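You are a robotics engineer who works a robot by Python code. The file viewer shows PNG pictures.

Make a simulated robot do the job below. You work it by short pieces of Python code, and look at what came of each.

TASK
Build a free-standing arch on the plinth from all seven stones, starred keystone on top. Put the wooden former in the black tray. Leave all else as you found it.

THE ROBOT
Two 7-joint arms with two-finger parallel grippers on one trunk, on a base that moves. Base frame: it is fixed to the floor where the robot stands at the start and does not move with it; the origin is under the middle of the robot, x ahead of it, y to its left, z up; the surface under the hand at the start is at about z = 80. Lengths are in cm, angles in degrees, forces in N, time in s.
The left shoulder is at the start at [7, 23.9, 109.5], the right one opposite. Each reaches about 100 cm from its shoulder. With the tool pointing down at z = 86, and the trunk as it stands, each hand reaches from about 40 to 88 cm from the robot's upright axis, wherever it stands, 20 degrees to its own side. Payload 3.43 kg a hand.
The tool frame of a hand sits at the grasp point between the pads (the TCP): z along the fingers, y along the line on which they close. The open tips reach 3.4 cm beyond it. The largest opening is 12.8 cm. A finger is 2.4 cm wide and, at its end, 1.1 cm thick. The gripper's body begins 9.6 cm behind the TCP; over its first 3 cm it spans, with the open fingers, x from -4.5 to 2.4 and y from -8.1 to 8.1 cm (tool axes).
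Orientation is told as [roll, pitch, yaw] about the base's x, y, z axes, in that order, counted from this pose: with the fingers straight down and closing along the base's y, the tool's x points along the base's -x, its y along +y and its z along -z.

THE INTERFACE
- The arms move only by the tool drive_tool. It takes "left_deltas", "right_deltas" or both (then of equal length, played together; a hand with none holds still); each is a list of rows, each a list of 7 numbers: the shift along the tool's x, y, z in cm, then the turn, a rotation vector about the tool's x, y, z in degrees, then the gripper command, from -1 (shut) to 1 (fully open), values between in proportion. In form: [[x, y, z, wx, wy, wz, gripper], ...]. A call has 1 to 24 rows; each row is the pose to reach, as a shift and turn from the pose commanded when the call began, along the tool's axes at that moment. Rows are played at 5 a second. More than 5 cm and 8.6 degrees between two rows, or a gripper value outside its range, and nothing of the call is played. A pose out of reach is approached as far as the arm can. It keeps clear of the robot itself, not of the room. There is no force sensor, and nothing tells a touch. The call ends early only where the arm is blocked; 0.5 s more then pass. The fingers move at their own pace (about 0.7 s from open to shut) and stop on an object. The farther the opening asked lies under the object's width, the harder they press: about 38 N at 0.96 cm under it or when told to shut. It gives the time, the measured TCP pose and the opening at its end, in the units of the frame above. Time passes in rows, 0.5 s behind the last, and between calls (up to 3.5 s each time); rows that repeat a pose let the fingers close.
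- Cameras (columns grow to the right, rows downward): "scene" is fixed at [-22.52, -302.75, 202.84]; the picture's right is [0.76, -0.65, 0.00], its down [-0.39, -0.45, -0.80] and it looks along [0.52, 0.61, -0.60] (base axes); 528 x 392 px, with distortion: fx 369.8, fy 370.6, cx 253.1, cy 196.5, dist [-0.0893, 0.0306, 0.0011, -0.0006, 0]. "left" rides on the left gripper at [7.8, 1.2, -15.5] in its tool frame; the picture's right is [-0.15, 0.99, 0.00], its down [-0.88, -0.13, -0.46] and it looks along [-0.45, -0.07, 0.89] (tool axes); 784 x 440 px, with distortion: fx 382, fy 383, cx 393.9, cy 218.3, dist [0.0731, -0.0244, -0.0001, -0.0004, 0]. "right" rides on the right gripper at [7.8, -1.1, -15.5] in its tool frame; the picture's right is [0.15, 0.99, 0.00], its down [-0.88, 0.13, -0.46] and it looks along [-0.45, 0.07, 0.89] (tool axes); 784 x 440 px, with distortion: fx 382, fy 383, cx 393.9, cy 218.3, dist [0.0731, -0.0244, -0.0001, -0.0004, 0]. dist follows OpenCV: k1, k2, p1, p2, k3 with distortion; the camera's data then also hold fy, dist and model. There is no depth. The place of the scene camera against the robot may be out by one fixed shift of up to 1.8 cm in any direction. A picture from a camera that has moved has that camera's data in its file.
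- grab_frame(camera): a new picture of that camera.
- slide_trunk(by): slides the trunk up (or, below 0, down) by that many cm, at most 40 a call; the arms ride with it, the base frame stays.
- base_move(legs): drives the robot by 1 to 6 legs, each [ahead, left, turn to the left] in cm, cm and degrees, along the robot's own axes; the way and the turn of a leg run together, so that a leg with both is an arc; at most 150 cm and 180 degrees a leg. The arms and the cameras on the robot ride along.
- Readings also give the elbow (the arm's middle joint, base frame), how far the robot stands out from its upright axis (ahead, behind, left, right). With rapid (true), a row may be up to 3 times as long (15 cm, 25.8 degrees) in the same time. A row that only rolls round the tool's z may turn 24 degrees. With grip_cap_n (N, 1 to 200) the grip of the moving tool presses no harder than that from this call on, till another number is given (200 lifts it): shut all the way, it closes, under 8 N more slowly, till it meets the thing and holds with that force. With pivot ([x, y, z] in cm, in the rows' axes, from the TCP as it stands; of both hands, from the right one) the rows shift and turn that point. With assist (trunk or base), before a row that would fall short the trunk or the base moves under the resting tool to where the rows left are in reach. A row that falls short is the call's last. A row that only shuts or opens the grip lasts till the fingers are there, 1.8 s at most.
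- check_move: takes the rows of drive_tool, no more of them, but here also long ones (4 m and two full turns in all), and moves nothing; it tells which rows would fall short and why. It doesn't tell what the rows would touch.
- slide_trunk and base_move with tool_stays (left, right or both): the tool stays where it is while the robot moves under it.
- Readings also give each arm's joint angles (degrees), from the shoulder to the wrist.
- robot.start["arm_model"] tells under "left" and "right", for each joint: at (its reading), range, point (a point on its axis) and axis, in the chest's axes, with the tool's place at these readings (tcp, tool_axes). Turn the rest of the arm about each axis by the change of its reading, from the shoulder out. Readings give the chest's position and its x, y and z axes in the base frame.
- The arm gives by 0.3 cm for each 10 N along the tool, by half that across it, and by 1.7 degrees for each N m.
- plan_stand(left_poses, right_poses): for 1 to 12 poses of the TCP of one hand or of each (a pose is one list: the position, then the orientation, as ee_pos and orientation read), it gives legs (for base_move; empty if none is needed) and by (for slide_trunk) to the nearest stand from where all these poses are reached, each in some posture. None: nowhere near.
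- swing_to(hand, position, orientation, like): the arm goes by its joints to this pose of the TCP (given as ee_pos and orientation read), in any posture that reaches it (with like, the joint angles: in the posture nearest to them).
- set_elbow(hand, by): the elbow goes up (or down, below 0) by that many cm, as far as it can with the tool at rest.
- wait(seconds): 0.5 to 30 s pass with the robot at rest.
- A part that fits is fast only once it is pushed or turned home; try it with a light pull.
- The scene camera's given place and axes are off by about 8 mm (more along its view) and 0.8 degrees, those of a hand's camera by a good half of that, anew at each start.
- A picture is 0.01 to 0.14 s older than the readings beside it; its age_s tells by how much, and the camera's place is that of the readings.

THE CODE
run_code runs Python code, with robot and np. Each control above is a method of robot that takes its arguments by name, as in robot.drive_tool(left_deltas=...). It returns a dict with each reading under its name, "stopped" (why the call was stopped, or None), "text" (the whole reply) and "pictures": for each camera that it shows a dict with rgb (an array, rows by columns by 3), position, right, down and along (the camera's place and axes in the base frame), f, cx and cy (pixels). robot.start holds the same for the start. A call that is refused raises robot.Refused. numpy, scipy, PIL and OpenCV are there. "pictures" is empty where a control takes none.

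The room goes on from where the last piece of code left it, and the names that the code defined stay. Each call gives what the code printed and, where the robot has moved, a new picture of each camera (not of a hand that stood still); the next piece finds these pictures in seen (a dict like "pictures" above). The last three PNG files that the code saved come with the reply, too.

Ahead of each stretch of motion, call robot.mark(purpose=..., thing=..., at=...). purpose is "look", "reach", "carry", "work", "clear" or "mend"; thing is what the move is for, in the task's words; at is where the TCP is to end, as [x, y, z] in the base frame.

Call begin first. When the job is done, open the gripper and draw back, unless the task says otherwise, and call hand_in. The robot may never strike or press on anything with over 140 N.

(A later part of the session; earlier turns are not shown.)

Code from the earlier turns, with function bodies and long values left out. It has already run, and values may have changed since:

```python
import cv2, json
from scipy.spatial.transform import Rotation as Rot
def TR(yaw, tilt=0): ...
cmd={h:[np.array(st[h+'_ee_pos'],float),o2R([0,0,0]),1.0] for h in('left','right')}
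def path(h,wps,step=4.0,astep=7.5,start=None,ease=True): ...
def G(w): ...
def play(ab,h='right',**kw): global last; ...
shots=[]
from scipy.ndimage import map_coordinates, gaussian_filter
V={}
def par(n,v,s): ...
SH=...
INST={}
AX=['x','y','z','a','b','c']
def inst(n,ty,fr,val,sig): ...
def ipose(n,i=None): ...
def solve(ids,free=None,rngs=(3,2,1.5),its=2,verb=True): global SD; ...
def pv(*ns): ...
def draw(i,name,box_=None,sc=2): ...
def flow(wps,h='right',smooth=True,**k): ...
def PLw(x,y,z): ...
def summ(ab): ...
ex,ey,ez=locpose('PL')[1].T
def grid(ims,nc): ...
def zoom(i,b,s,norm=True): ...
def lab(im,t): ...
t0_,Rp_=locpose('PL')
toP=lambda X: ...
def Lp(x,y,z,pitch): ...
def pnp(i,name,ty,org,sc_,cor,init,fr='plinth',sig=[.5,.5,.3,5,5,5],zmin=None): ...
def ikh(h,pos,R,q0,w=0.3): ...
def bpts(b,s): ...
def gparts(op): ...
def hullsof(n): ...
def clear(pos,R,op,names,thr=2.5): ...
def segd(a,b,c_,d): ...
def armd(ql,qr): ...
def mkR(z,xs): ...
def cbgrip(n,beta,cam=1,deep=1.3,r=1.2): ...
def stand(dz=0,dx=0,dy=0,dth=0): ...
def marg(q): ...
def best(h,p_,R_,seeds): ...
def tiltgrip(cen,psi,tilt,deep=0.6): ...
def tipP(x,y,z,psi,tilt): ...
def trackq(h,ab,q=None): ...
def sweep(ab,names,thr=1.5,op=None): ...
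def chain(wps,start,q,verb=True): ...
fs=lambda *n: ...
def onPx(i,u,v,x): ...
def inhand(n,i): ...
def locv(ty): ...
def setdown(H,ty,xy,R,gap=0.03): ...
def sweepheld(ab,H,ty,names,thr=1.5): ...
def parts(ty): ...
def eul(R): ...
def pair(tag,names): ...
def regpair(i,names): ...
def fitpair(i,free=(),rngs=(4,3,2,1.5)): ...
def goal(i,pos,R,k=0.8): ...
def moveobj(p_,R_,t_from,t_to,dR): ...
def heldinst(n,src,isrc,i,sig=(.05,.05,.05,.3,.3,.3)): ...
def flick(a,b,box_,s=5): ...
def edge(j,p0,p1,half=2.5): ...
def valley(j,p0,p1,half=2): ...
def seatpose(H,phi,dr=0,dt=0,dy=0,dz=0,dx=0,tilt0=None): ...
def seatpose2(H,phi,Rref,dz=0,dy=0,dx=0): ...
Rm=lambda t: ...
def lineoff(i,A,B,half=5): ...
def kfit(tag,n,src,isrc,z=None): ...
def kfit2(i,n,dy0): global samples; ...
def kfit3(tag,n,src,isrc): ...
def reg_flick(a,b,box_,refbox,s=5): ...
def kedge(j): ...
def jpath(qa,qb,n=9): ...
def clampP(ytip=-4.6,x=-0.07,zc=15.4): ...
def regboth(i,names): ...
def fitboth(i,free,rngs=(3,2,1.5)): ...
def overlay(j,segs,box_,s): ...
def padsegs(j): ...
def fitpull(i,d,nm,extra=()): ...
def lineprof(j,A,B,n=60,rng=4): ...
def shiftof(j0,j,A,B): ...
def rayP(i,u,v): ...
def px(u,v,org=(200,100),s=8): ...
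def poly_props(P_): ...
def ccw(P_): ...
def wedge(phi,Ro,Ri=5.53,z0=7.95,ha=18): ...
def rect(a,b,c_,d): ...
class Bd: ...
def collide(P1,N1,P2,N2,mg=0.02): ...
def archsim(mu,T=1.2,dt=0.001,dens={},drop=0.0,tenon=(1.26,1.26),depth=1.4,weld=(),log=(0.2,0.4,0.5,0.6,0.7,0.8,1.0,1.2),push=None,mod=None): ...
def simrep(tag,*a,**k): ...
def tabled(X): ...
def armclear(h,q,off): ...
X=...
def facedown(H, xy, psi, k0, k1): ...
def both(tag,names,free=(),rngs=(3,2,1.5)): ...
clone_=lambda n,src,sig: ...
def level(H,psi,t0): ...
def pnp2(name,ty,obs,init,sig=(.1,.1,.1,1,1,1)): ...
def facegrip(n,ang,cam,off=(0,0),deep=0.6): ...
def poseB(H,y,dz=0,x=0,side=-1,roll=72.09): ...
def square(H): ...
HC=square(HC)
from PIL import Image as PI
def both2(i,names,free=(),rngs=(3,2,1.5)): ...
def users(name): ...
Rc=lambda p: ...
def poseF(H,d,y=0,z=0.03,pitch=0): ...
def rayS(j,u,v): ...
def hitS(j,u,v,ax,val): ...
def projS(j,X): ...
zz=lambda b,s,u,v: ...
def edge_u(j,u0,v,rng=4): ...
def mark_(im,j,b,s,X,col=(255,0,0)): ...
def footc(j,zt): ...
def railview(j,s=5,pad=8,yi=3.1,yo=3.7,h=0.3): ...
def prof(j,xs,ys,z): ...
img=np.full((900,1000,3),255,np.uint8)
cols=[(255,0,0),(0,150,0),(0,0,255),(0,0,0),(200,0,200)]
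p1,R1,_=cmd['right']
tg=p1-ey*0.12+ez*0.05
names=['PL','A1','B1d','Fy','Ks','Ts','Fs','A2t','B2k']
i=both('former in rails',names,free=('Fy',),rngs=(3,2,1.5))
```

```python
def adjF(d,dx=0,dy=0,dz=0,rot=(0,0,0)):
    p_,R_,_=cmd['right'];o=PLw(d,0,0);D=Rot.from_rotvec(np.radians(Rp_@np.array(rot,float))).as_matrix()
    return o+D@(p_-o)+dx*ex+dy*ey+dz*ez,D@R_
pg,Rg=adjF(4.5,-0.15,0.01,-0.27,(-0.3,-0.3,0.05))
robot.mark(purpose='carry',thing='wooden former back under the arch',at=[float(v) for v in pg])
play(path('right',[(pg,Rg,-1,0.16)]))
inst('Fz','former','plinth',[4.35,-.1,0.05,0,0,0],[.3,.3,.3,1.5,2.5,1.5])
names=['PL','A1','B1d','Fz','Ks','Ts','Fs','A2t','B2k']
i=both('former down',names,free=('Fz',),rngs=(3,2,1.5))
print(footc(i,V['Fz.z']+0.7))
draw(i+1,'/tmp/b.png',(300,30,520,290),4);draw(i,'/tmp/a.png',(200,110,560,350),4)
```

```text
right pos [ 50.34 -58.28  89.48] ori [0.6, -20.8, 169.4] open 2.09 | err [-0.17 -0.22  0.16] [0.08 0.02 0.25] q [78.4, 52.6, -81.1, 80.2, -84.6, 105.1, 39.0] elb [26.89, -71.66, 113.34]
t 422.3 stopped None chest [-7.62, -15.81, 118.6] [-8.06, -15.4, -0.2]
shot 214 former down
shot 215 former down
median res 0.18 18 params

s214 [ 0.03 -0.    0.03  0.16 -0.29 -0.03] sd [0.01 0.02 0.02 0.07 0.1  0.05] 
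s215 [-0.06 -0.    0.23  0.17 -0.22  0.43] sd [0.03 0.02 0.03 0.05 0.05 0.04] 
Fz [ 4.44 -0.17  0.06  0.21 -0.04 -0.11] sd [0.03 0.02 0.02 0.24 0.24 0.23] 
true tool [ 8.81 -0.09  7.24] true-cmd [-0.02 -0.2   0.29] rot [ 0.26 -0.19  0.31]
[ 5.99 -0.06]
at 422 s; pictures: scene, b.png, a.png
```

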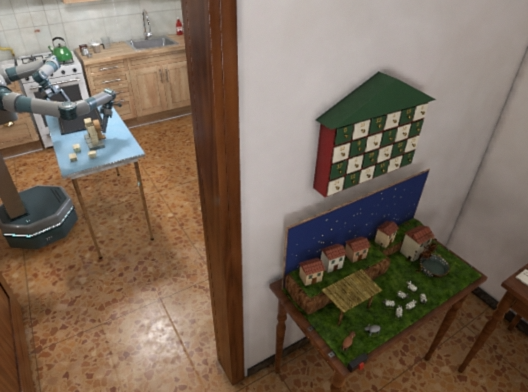

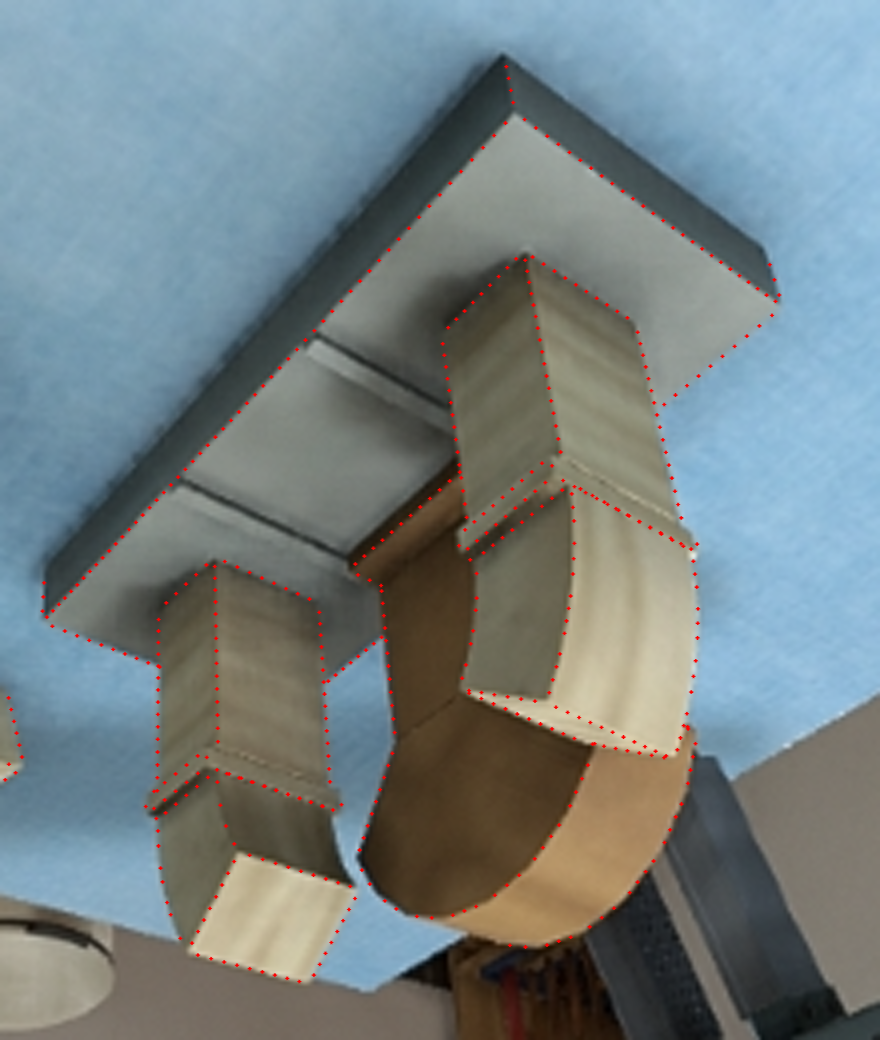

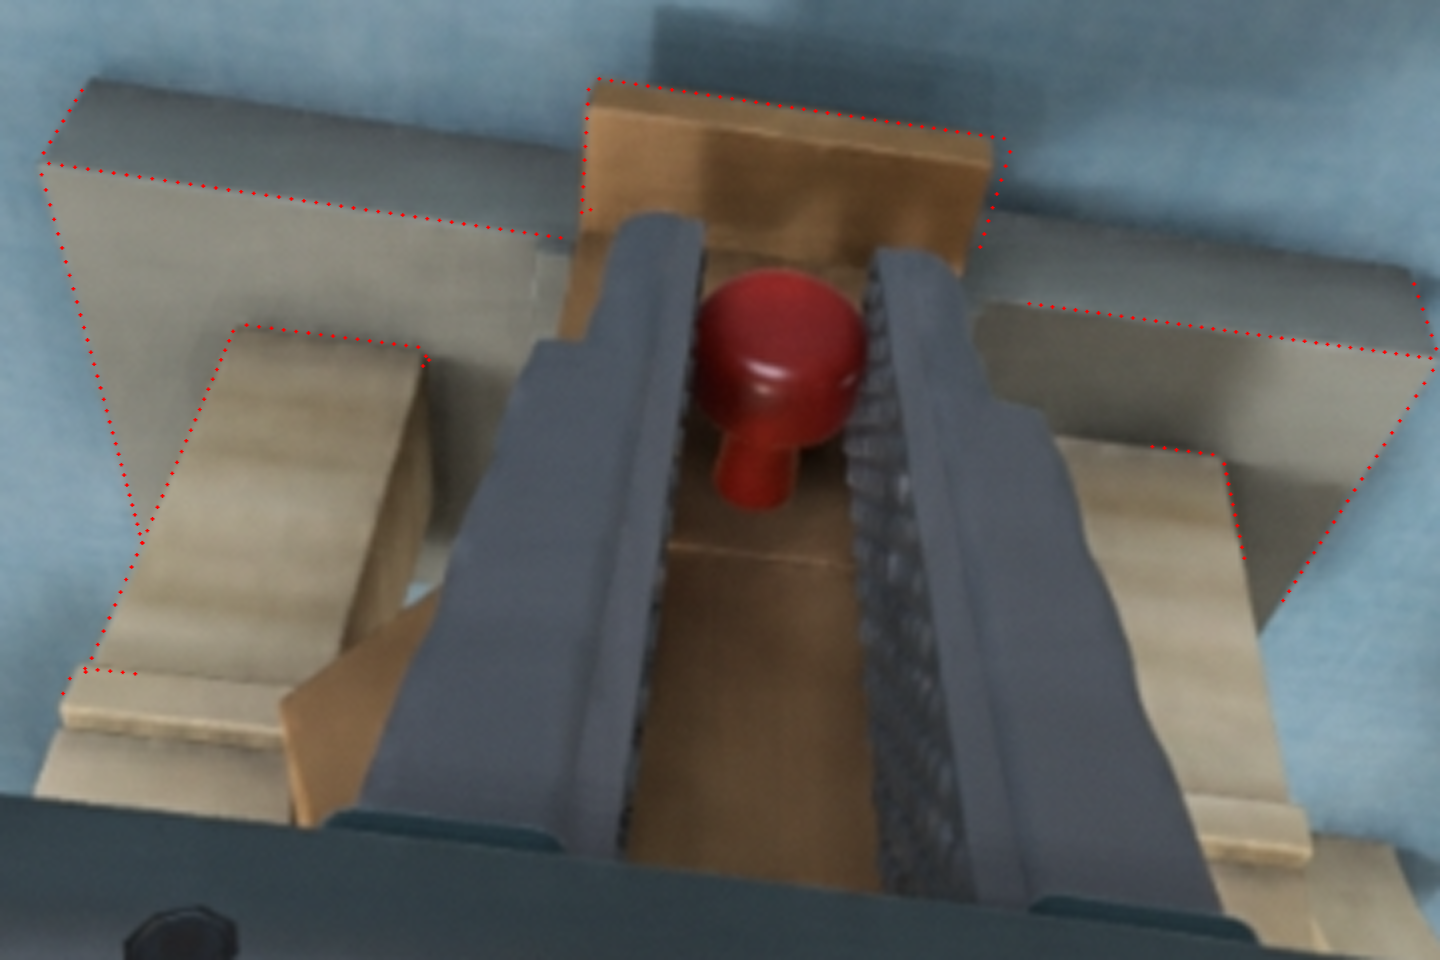

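```python
V['fw']=6.0;V['fh']=0.7
for k_ in('f0','f1','fh','fw','pw'): par(k_,V[k_],0.2)
solve([204,205,212,213,214,215],free=fs('s204','s212','s214','s213','s215','Fz','Fy','Fu')+['f0','f1','fh','fw','pw'],rngs=(4,3,2,1.5))
pv('Fz','Fy','Fu','s214');print([(k_,round(V[k_],2)) for k_ in SH['former']]);print(footc(214,0.75))
print([round(V['B1d.'+k],2) for k in AX],[round(V['B2k.'+k],2) for k in AX])
X=hitS(214,*zz((200,110),4,279,700),0,4.44+1.78);print('shoulder',X)
print('cap outer top',hitS(214,*zz((200,110),4,61,712),0,2.475),hitS(214,*zz((200,110),4,1311,857),0,2.475),'B outer',hitS(214,*zz((200,110),4,63,729),0,2.09),hitS(214,*zz((200,110),4,1303,866),0,2.09))
draw(214,'/tmp/a.png',(200,110,560,350),4)
```

```text
Traceback (most recent call last):
  File "code254", line 3, in <module>
    solve([204,205,212,213,214,215],free=fs('s204','s212','s214','s213','s215','Fz','Fy','Fu')+['f0','f1','fh','fw','pw'],rngs=(4,3,2,1.5))
                                         ~~~~~~~~~~~~~~~~~~~~~~~~~~~~~~~~~~~~~~~~~~~~~~~~~~~~~^~~~~~~~~~~~~~~~~~~~~~~~~~~
TypeError: unsupported operand type(s) for +: 'function' and 'list'
at 422 s; pictures: none, as the robot has not moved
```

```python
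f0_=fs('s204','s212','s214','s213','s215','Fz','Fy','Fu')
solve([204,205,212,213,214,215],free=lambda n:f0_(n) or n in('f0','f1','fh','fw','pw'),rngs=(4,3,2,1.5))
pv('Fz','Fy','Fu','s214');print([(k_,round(V[k_],2)) for k_ in SH['former']]);print(footc(214,0.75))
print([round(V['B1d.'+k],2) for k in AX],[round(V['B2k.'+k],2) for k in AX])
X=hitS(214,*zz((200,110),4,279,700),0,4.44+1.78);print('shoulder',X)
print('cap outer top',hitS(214,*zz((200,110),4,61,712),0,2.475),hitS(214,*zz((200,110),4,1311,857),0,2.475),'B outer',hitS(214,*zz((200,110),4,63,729),0,2.09),hitS(214,*zz((200,110),4,1303,866),0,2.09))
draw(214,'/tmp/a.png',(200,110,560,350),4)
```

```text
median res 0.166 51 params

Fz [ 4.28 -0.08  0.08  0.19  0.43  0.08] sd [0.04 0.02 0.03 0.24 0.27 0.23] 
Fy [ 4.36 -0.07  0.36  0.35  0.89  0.01] sd [0.04 0.02 0.03 0.23 0.27 0.22] 
Fu [10.18 -0.18 -2.38  0.    0.   -0.45] sd [0.03 0.03 0.02 0.   0.   0.23] 
s214 [ 0.03 -0.    0.03  0.16 -0.29 -0.03] sd [0.01 0.02 0.02 0.07 0.1  0.05] 
[('Df', np.float64(3.56)), ('Rf', np.float64(5.45)), ('zf', np.float64(7.96)), ('pw', np.float64(6.0)), ('fh', np.float64(0.55)), ('f0', np.float64(-2.92)), ('f1', np.float64(4.25)), ('fw', np.float64(6.03)), ('fa', np.float64(18.54)), ('zp', np.float64(6.71))]
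[ 5.99 -0.06]
[np.float64(-0.03), np.float64(6.83), np.float64(10.24), np.float64(-71.01), np.float64(-0.2), np.float64(-0.16)] [np.float64(-0.04), np.float64(-6.93), np.float64(10.17), np.float64(-72.11), np.float64(0.26), np.float64(180.54)]
shoulder [6.22 5.02 9.85]
cap outer top [2.48 8.7  8.14] [ 2.48 -8.71  8.13] B outer [2.09 8.73 8.17] [ 2.09 -8.76  8.07]
at 422 s; pictures: a.png
```

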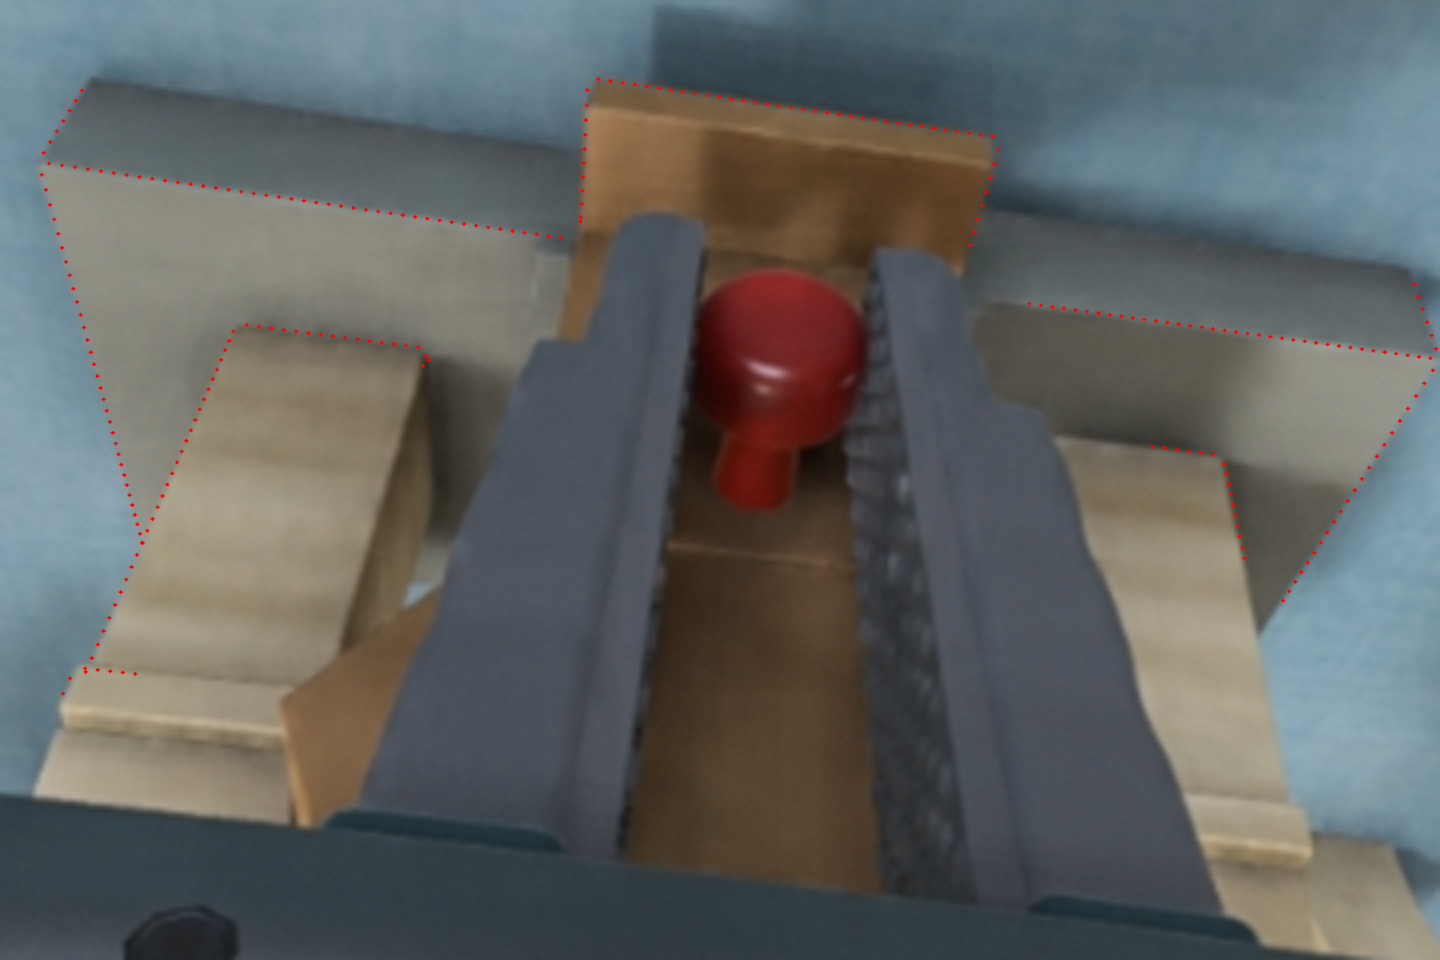

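```python
pg,Rg=adjF(4.3,-1.1,0.02,-0.06,(-0.1,-0.15,0))
robot.mark(purpose='carry',thing='wooden former back under the arch',at=[float(v) for v in pg-ex*3.2])
p1=cmd['right'][0]
play(path('right',[(pg+ex*0.85,Rg,-1,0.3),(pg,Rg,-1,0.3)]))
inst('Fg','former','plinth',[3.2,-.05,0.02,0,0,0],[.3,.3,.3,1.5,2.5,1.5])
names=['PL','A1','B1d','Fg','Ks','Ts','Fs','A2t','B2k']
i=both('former d3.2',names,free=('Fg',),rngs=(3,2,1.5))
print(footc(i,V['Fg.z']+0.7))
PI.fromarray(flick(215,i+1,(320,90,500,290),4)).save('/tmp/a.png')
```

```text
right pos [ 49.53 -58.04  89.48] ori [0.7, -20.6, 169.3] open 2.09 | err [ 0.12 -0.21  0.2 ] [ 0.07 -0.03  0.19] q [78.0, 53.9, -80.9, 82.9, -84.3, 104.8, 40.6] elb [25.86, -72.3, 113.45]
t 423.4 stopped None chest [-7.64, -15.79, 118.6] [-8.05, -15.4, -0.2]
shot 216 former d3.2
shot 217 former d3.2
median res 0.189 18 params

s216 [ 0.07  0.03  0.14  0.09 -0.41 -0.09] sd [0.01 0.02 0.01 0.06 0.09 0.04] 
s217 [-0.06  0.    0.22  0.15 -0.21  0.4 ] sd [0.03 0.02 0.03 0.05 0.06 0.04] 
Fg [ 3.26 -0.07  0.07  0.17  0.05  0.02] sd [0.02 0.02 0.02 0.25 0.21 0.23] 
true tool [ 7.74 -0.08  7.29] true-cmd [ 0.03 -0.22  0.39] rot [ 0.28 -0.32  0.23]
[ 6.   -0.06]
at 423 s; pictures: scene, right, a.png
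```

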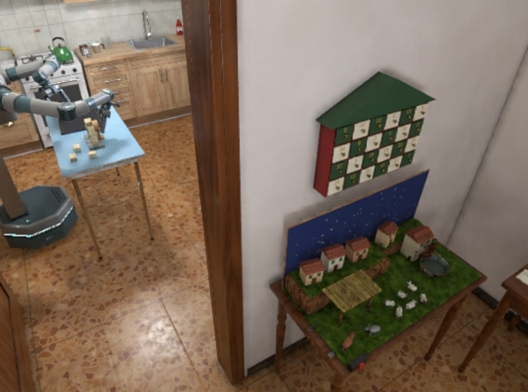

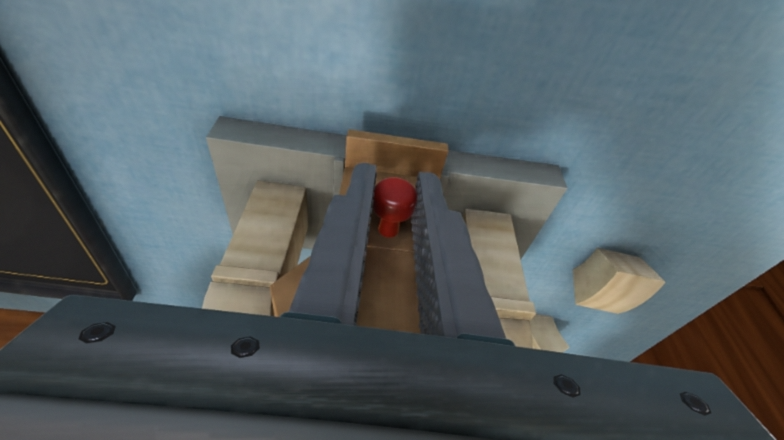

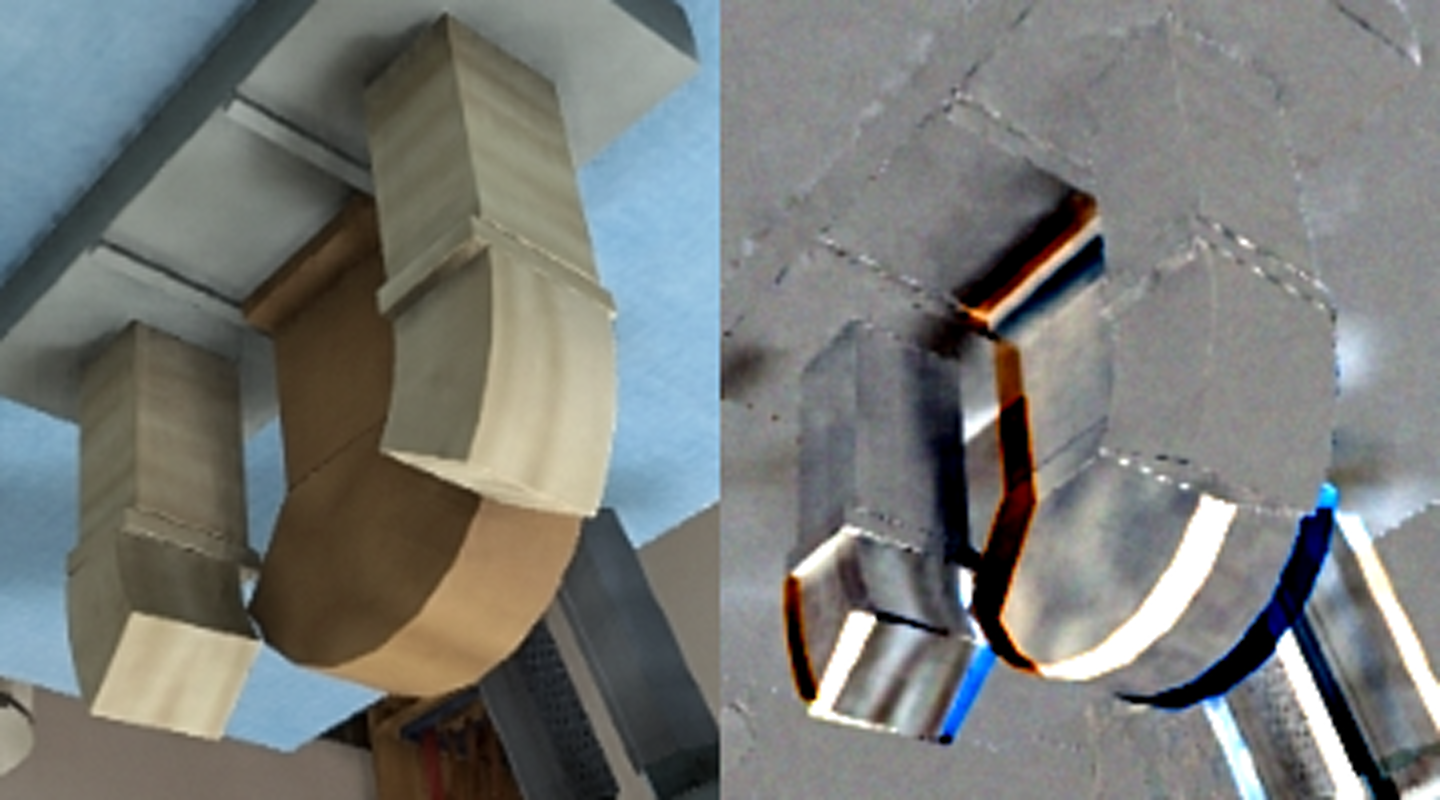

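```python
inst('B2l','vous','plinth',[-0.6,-6.9,10.17,-72.1,0,180],[.4,.2,.05,0.5,0.5,4]);clone_('B1e','B1d',[.15,.15,.08,1,1,1.5])
names=['PL','A1','B1e','Fg','Ks','Ts','Fs','A2t','B2l']
for j in(216,217): shots[j]['inst']=[n for n in shots[j]['inst'] if n not in('B2k','B1d')]+['B2l','B1e']
solve([216,217],free=fs('s216','s217','B2l','Fg'),rngs=(5,3,2,1.5));pv('B2l','Fg')
draw(217,'/tmp/b.png',(320,130,500,290),6);draw(216,'/tmp/a.png',(190,110,580,360),3)
for nm,u,v in(('cap+',0,0),): pass
PI.fromarray(np.hstack([zoom(216,(195,255,295,325),7),zoom(216,(470,285,570,355),7)])).save('/tmp/c.png')
```

```text
median res 0.18 24 params

B2l [ -0.51  -6.99  10.19 -72.18   0.01 185.52] sd [0.05 0.07 0.04 0.41 0.38 0.75] 
Fg [ 3.26 -0.07  0.07  0.19  0.05  0.02] sd [0.02 0.02 0.02 0.25 0.21 0.23]
at 423 s; pictures: b.png, a.png, c.png
```

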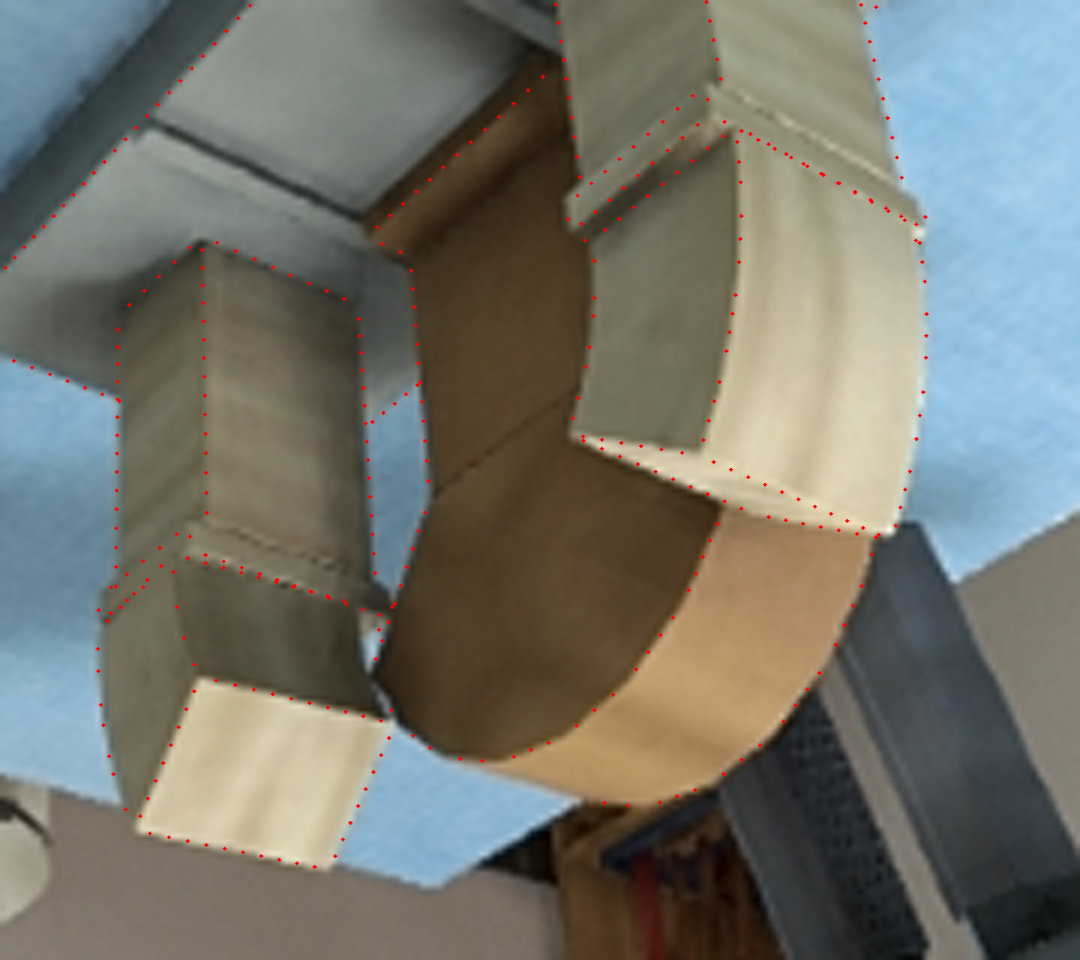

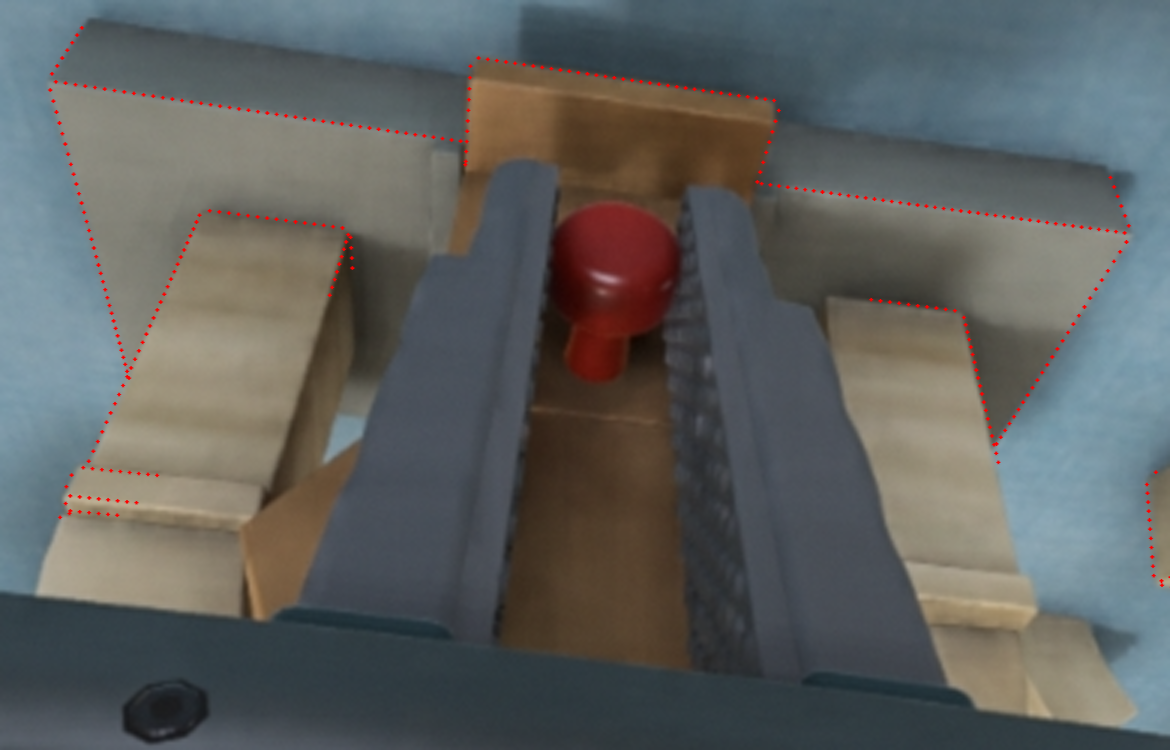

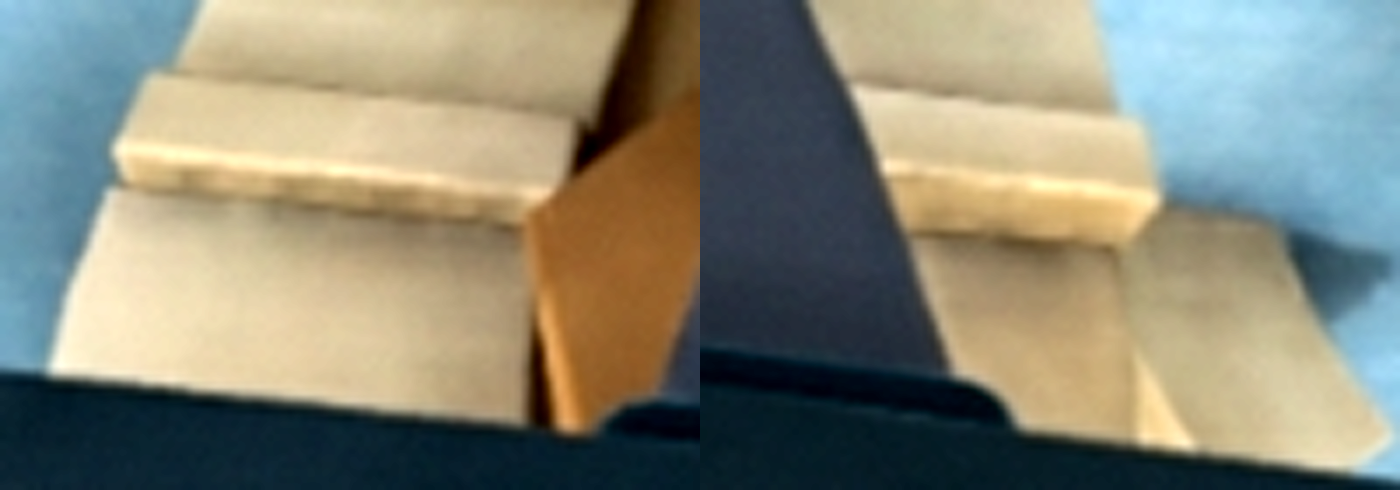

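```python
def vertsP(n):
    t,R_=ipose(n);return np.array([toP(v) for v in locv(INST[n]['ty'])@R_.T+t])
for n in('B2k','B2l','B1e'):
    v=vertsP(n);r_=np.hypot(v[:,1]+0.07,v[:,2]-8.03);k=np.argsort(r_)[:10];print(n);print(np.c_[v[k],r_[k]].round(2))
print('cap corner',hitS(216,*zz((470,285),7,1160-700,196),2,7.95),'B2 outer front',hitS(216,*zz((470,285),7,1117-700,248),2,7.95),hitS(216,*zz((470,285),7,912-700,232),2,7.95))
print('cap corner',hitS(216,*zz((195,255),7,112,153),2,7.95),'B1 outer front',hitS(216,*zz((195,255),7,110,187),2,7.95),hitS(216,*zz((195,255),7,525,227),2,7.95))
print('earlier: cap',hitS(214,*zz((200,110),4,1311,857),2,7.95),'B2',hitS(214,*zz((200,110),4,1303,866),2,7.95))
PI.fromarray(np.hstack([zoom(214,(465,295,565,365),7),zoom(217,(360,220,410,270),10)[:490]])).save('/tmp/c.png')
```

```text
B2k
[[ 2.02 -4.59 11.22  5.53]
 [ 2.03 -5.04 10.48  5.54]
 [ 2.04 -5.37  9.68  5.55]
 [-2.16 -4.63 11.2   5.55]
 [ 2.04 -5.57  8.85  5.56]
 [ 2.05 -5.64  7.99  5.57]
 [-2.15 -5.08 10.46  5.57]
 [-2.14 -5.41  9.67  5.58]
 [-2.14 -5.61  8.83  5.59]
 [-2.13 -5.67  7.97  5.61]]
B2l
[[ 1.42 -5.25  9.69  5.44]
 [ 1.44 -5.45  8.86  5.44]
 [ 1.39 -4.93 10.49  5.45]
 [ 1.45 -5.52  7.99  5.45]
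 [ 1.35 -4.48 11.23  5.45]
 [-2.81 -4.88 11.23  5.78]
 [-2.77 -5.33 10.49  5.81]
 [-2.74 -5.65  9.69  5.83]
 [-2.72 -5.85  8.85  5.84]
 [-2.71 -5.92  7.99  5.85]]
B1e
[[ 2.05  4.48 11.24  5.57]
 [-2.13  4.5  11.23  5.57]
 [ 2.06  4.95 10.51  5.6 ]
 [-2.12  4.96 10.5   5.6 ]
 [ 2.06  5.29  9.72  5.62]
 [-2.12  5.3   9.71  5.63]
 [ 2.06  5.51  8.88  5.64]
 [-2.12  5.52  8.87  5.65]
 [ 2.07  5.59  8.03  5.66]
 [-2.11  5.6   8.01  5.67]]
cap corner [ 2.33 -8.81  7.95] B2 outer front [ 1.47 -8.81  7.95] [ 1.32 -7.16  7.95]
cap corner [2.16 8.86 7.95] B1 outer front [1.68 8.97 7.95] [1.74 5.87 7.95]
earlier: cap [ 2.16 -8.87  7.95] B2 [ 1.88 -8.87  7.95]
at 423 s; pictures: c.png
```

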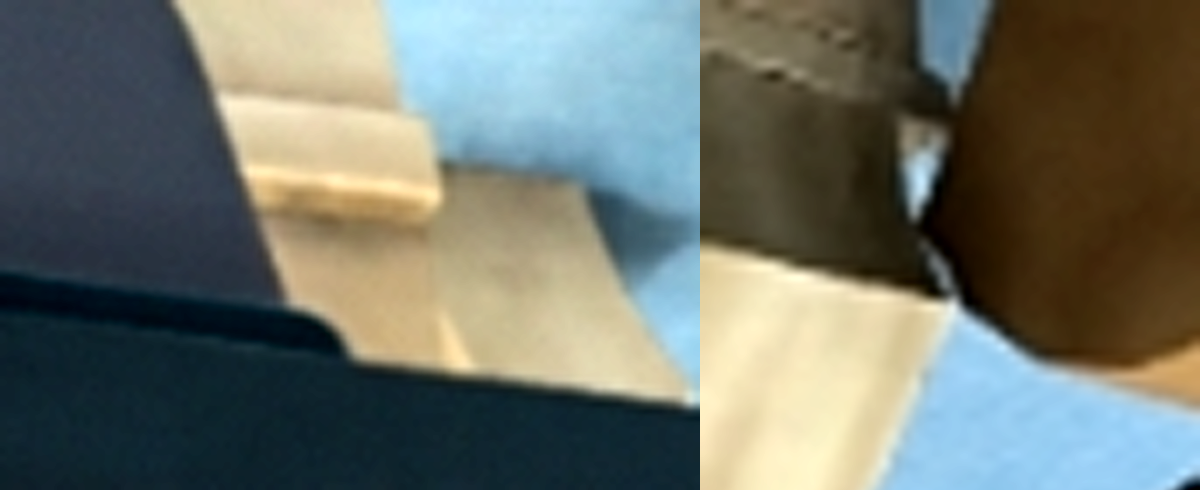

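```python
def adjF2(o,dx=0,dy=0,dz=0,rot=(0,0,0)):
    p_,R_,_=cmd['right'];o=PLw(*o);D=Rot.from_rotvec(np.radians(Rp_@np.array(rot,float))).as_matrix()
    return o+D@(p_-o)+dx*ex+dy*ey+dz*ez,D@R_
p1,R1,_=cmd['right']
pg,Rg=adjF2((3.3,3.0,0),0,0.09,0.0,(-0.7,0,0))
robot.mark(purpose='mend',thing='wooden former back under the arch',at=[float(v) for v in pg-ex*0.6])
play([(p1+ex*0.2,R1,-1),(pg+ex*0.2,Rg,-1),(pg+ex*0.15,Rg,-1),(pg-ex*0.1,Rg,-1),(pg-ex*0.35,Rg,-1),(pg-ex*0.6,Rg,-1)])
inst('Fh','former','plinth',[2.65,0,0.06,-.4,0,0],[.3,.3,.3,1.5,2.5,1.5])
names=['PL','A1','B1e','Fh','Ks','Ts','Fs','A2t','B2l']
i=both('former d2.6',names,free=('Fh',),rngs=(3,2,1.5))
print(footc(i,V['Fh.z']+0.7))
PI.fromarray(flick(217,i+1,(320,90,500,290),4)).save('/tmp/a.png')
```

```text
right pos [ 48.89 -57.91  89.62] ori [1.3, -20.5, 169.0] open 2.09 | err [ 0.04 -0.36  0.31] [ 0.19 -0.14  0.1 ] q [77.9, 54.4, -80.9, 84.7, -84.4, 104.7, 41.9] elb [26.01, -72.39, 113.57]
t 425.0 stopped None chest [-7.63, -15.8, 118.6] [-8.05, -15.4, -0.2]
shot 218 former d2.6
shot 219 former d2.6
median res 0.196 18 params

s218 [ 0.05 -0.05  0.23  0.2  -0.37  0.02] sd [0.01 0.01 0.01 0.06 0.09 0.04] 
s219 [-0.07  0.02  0.22  0.14 -0.24  0.4 ] sd [0.03 0.02 0.03 0.06 0.06 0.04] 
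Fh [ 2.71 -0.01  0.07 -0.2  -0.2  -0.05] sd [0.02 0.02 0.02 0.26 0.21 0.23] 
true tool [7.16 0.03 7.32] true-cmd [ 0.04 -0.29  0.38] rot [ 0.54 -0.41  0.16]
[6. 0.]
at 425 s; pictures: scene, right, a.png
```

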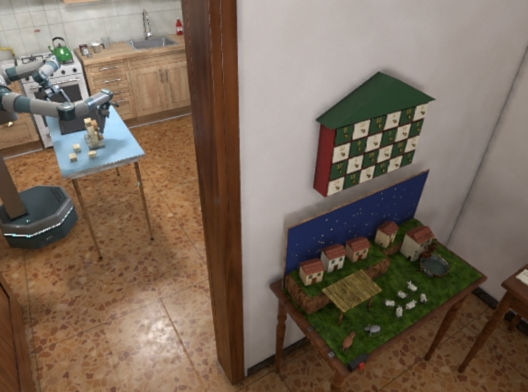

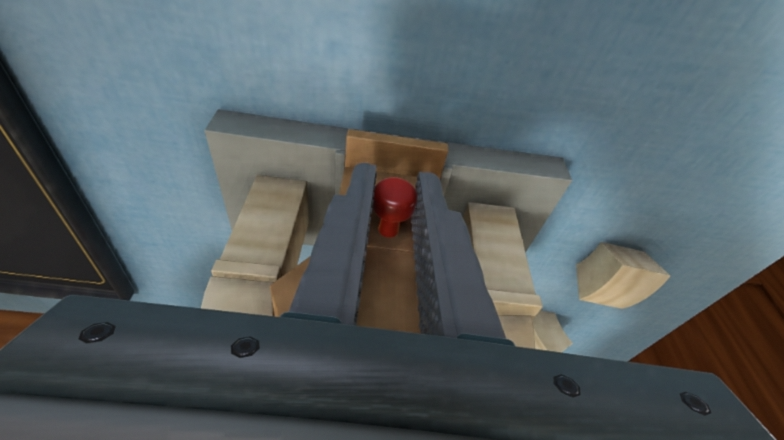

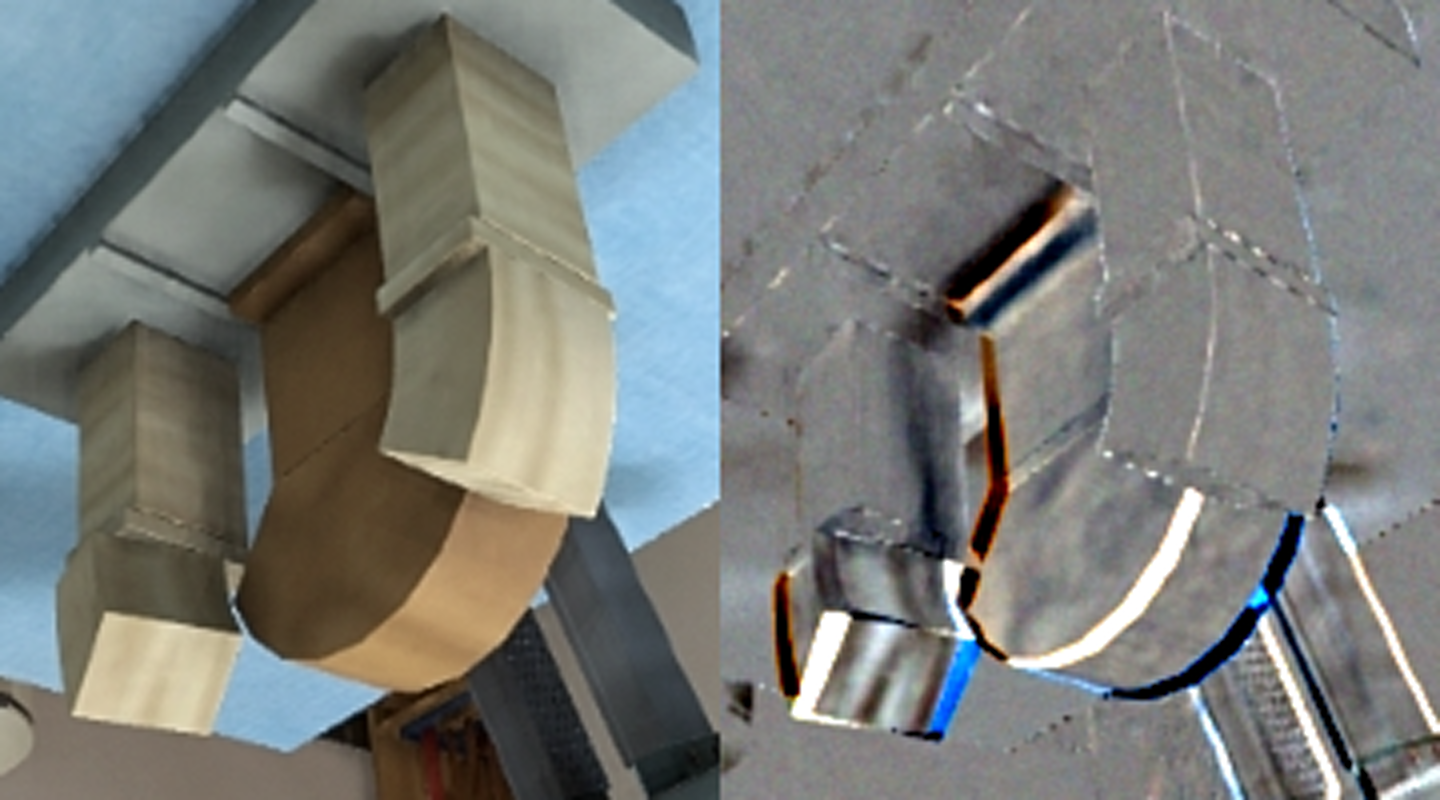

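```python
inst('B2m','vous','plinth',[-1.0,-7.05,10.17,-72.1,0,189],[.4,.2,.05,0.5,0.5,4])
for j in(218,219): shots[j]['inst']=[n for n in shots[j]['inst'] if n not in('B2l',)]+['B2m']
solve([218,219],free=fs('s218','s219','B2m','Fh'),rngs=(5,3,2,1.5));pv('B2m','Fh')
v=vertsP('B2m');r_=np.hypot(v[:,1]-0.02,v[:,2]-8.03);k=np.argsort(r_)[:5];print(np.c_[v[k],r_[k]].round(2))
draw(219,'/tmp/b.png',(325,200,425,290),11)
PI.fromarray(np.hstack([zoom(217,(360,220,410,270),12),zoom(219,(360,220,410,270),12)])).save('/tmp/c.png')
print(locv('vous').round(2)[:10])
```

```text
median res 0.189 24 params

B2m [ -0.91  -7.11  10.18 -72.15  -0.03 192.34] sd [0.05 0.07 0.04 0.42 0.37 0.74] 
Fh [ 2.7  -0.01  0.07 -0.23 -0.18 -0.02] sd [0.02 0.02 0.02 0.25 0.21 0.23] 
[[ 0.85 -5.35  8.85  5.43]
 [ 0.8  -5.15  9.69  5.43]
 [ 0.86 -5.41  7.99  5.43]
 [ 0.73 -4.83 10.48  5.44]
 [ 0.64 -4.39 11.22  5.45]]
[[-2.09 -1.7  -1.89]
 [-2.09 -0.86 -1.69]
 [-2.09  0.   -1.62]
 [-2.09  0.86 -1.69]
 [-2.09  1.7  -1.89]
 [-2.09 -2.7   1.2 ]
 [-2.09 -1.37  1.52]
 [-2.09  0.    1.62]
 [-2.09  1.37  1.52]
 [-2.09  2.7   1.2 ]]
at 425 s; pictures: b.png, c.png
```

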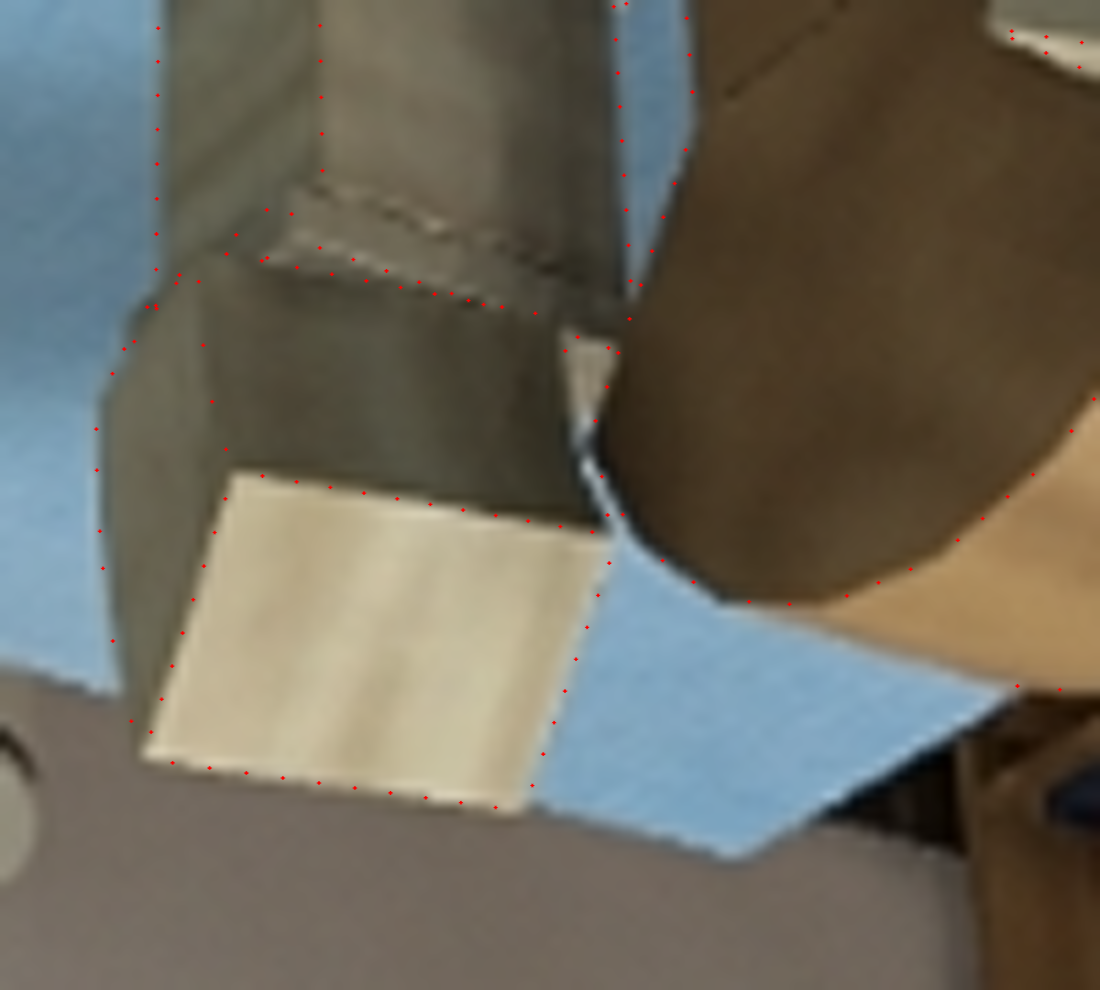

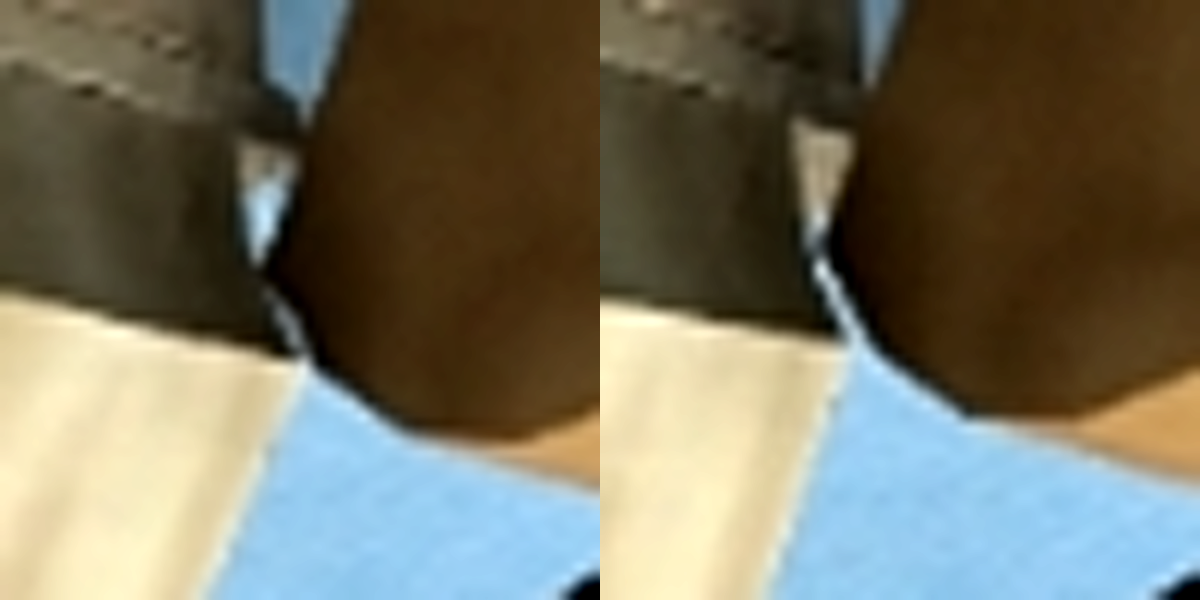

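```python
p1,R1,_=cmd['right']
pg,Rg=adjF2((2.7,3.0,0),0.3,-0.03,0.02,(0.45,0,0))
ab0=[(pg,Rg,-1),(pg,Rg,-1),(pg,Rg,G(3.6))]
tB,RB=ipose('B2m');RgB=RB@HC[1].T;pB=tB-RgB@HC[0]
yb=V['B2m.c']-180;outw=-(np.cos(np.radians(yb))*ey-np.sin(np.radians(yb))*ex)
RgB=TR(79.9+yb,0);pB=tB+outw*0.55+ez*3.15
print(toP(pB),yb)
inst('Fi','former','plinth',[3.0,-0.03,0,0,0,0],[.2,.1,.02,0.1,.1,1])
sv=list(cmd['right']);cmd['right']=list(ab0[-1])
ab1=flow([(pg-Rg[:,2]*5,Rg,G(3.8),2.5),(PLw(9,-3,18.5),TR(140,12),G(5)),(pB+ez*4.6,RgB,G(6.0),3)])
ab2=path('right',[(pB,RgB,G(6.0),1)],start=ab1[-1])
cmd['right']=sv
sweep(ab1,['A1','B1e','A2t','B2m','Fi','PL'],1.5);sweep(ab2,['A1','B1e','A2t','B2m','Fi','PL'],1.5);print(len(ab1));summ(ab1+ab2)
print(clear(pB,RgB,4.2,['Fi'],2))
```

```text
[-0.79 -7.64 13.33] 12.340475723420127
clearances {'fing/Fi': (0.43, 0), 'fing/B2m': (1.06, 13)}
clearances {'fing/B2m': (0.91, 0), 'fing/Fi': (0.46, 4)}
16
n 21 end q [ 81.  79. -79. 114. -90.  93. 123.] maxerr 0.0 elbow end [ 10. -81. 118.] lowest [ 26. -72. 113.]
{'fing/Fi': 0.63}
at 425 s; pictures: none, as the robot has not moved
```

```python
robot.mark(purpose='clear',thing='wooden former',at=[float(v) for v in pg])
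play(ab0)
robot.mark(purpose='mend',thing='displaced right lower wedge stone',at=[float(v) for v in pB])
play(ab1)
clone_('B2n','B2m',[.2,.2,.05,.5,.5,2]);clone_('A2u','A2n',[.1,.15,.05,1.5,1,1])
names=['PL','A1','B1e','Fi','Ks','Ts','Fs','A2u','B2n']
i=both('above B2 again',names,free=('Fi','B2n','A2u','B1e'),rngs=(4,3,2,1.5))
draw(i,'/tmp/a.png',(250,50,530,340),3)
```

```text
right pos [ 48.91 -57.87  89.44] ori [1.0, -20.9, 169.2] open 3.58 | err [-0.22 -0.18  0.13] [0.1  0.28 0.19] q [77.9, 54.3, -80.9, 84.0, -84.3, 104.8, 41.3] elb [25.83, -72.72, 112.99]
t 425.9 stopped None chest [-7.64, -15.81, 118.6] [-8.06, -15.4, -0.2]
right pos [ 39.64 -64.27 100.54] ori [-0.1, -0.1, 92.7] open 6.01 | err [-0.03 -0.27  0.23] [ 0.1  -0.1   0.46] q [93.2, 78.7, -84.2, 114.4, -86.0, 97.6, 123.2] elb [10.42, -81.04, 119.66]
t 429.5 stopped None chest [-7.8, -15.87, 118.55] [-8.06, -15.4, -0.2]
shot 220 above B2 again
shot 221 above B2 again
median res 0.232 36 params

s220 [ 0.23 -0.08 -0.   -0.02 -0.04 -0.49] sd [0.02 0.03 0.02 0.1  0.07 0.03] 
s221 [-0.03 -0.01  0.21  0.15 -0.16  0.39] sd [0.04 0.03 0.03 0.07 0.07 0.05] 
Fi [ 2.62 -0.01  0.03  0.03 -0.03  0.24] sd [0.02 0.03 0.02 0.09 0.08 0.19] 
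B2n [ -0.95  -7.04  10.2  -72.6   -0.15 192.12] sd [0.02 0.02 0.02 0.2  0.31 0.28] 
A2u [-0.04 -7.2   7.99  0.27  0.08  0.23] sd [0.01 0.02 0.03 0.19 0.18 0.3 ] 
B1e [ -0.07   6.88  10.26 -71.67   0.12   0.11] sd [0.04 0.03 0.03 0.47 0.42 0.4 ] 
true tool [-0.76 -7.93 18.11] true-cmd [ 0.03 -0.28  0.17] rot [ 0.13 -0.15  0.14]
at 430 s; pictures: scene, right, a.png
```

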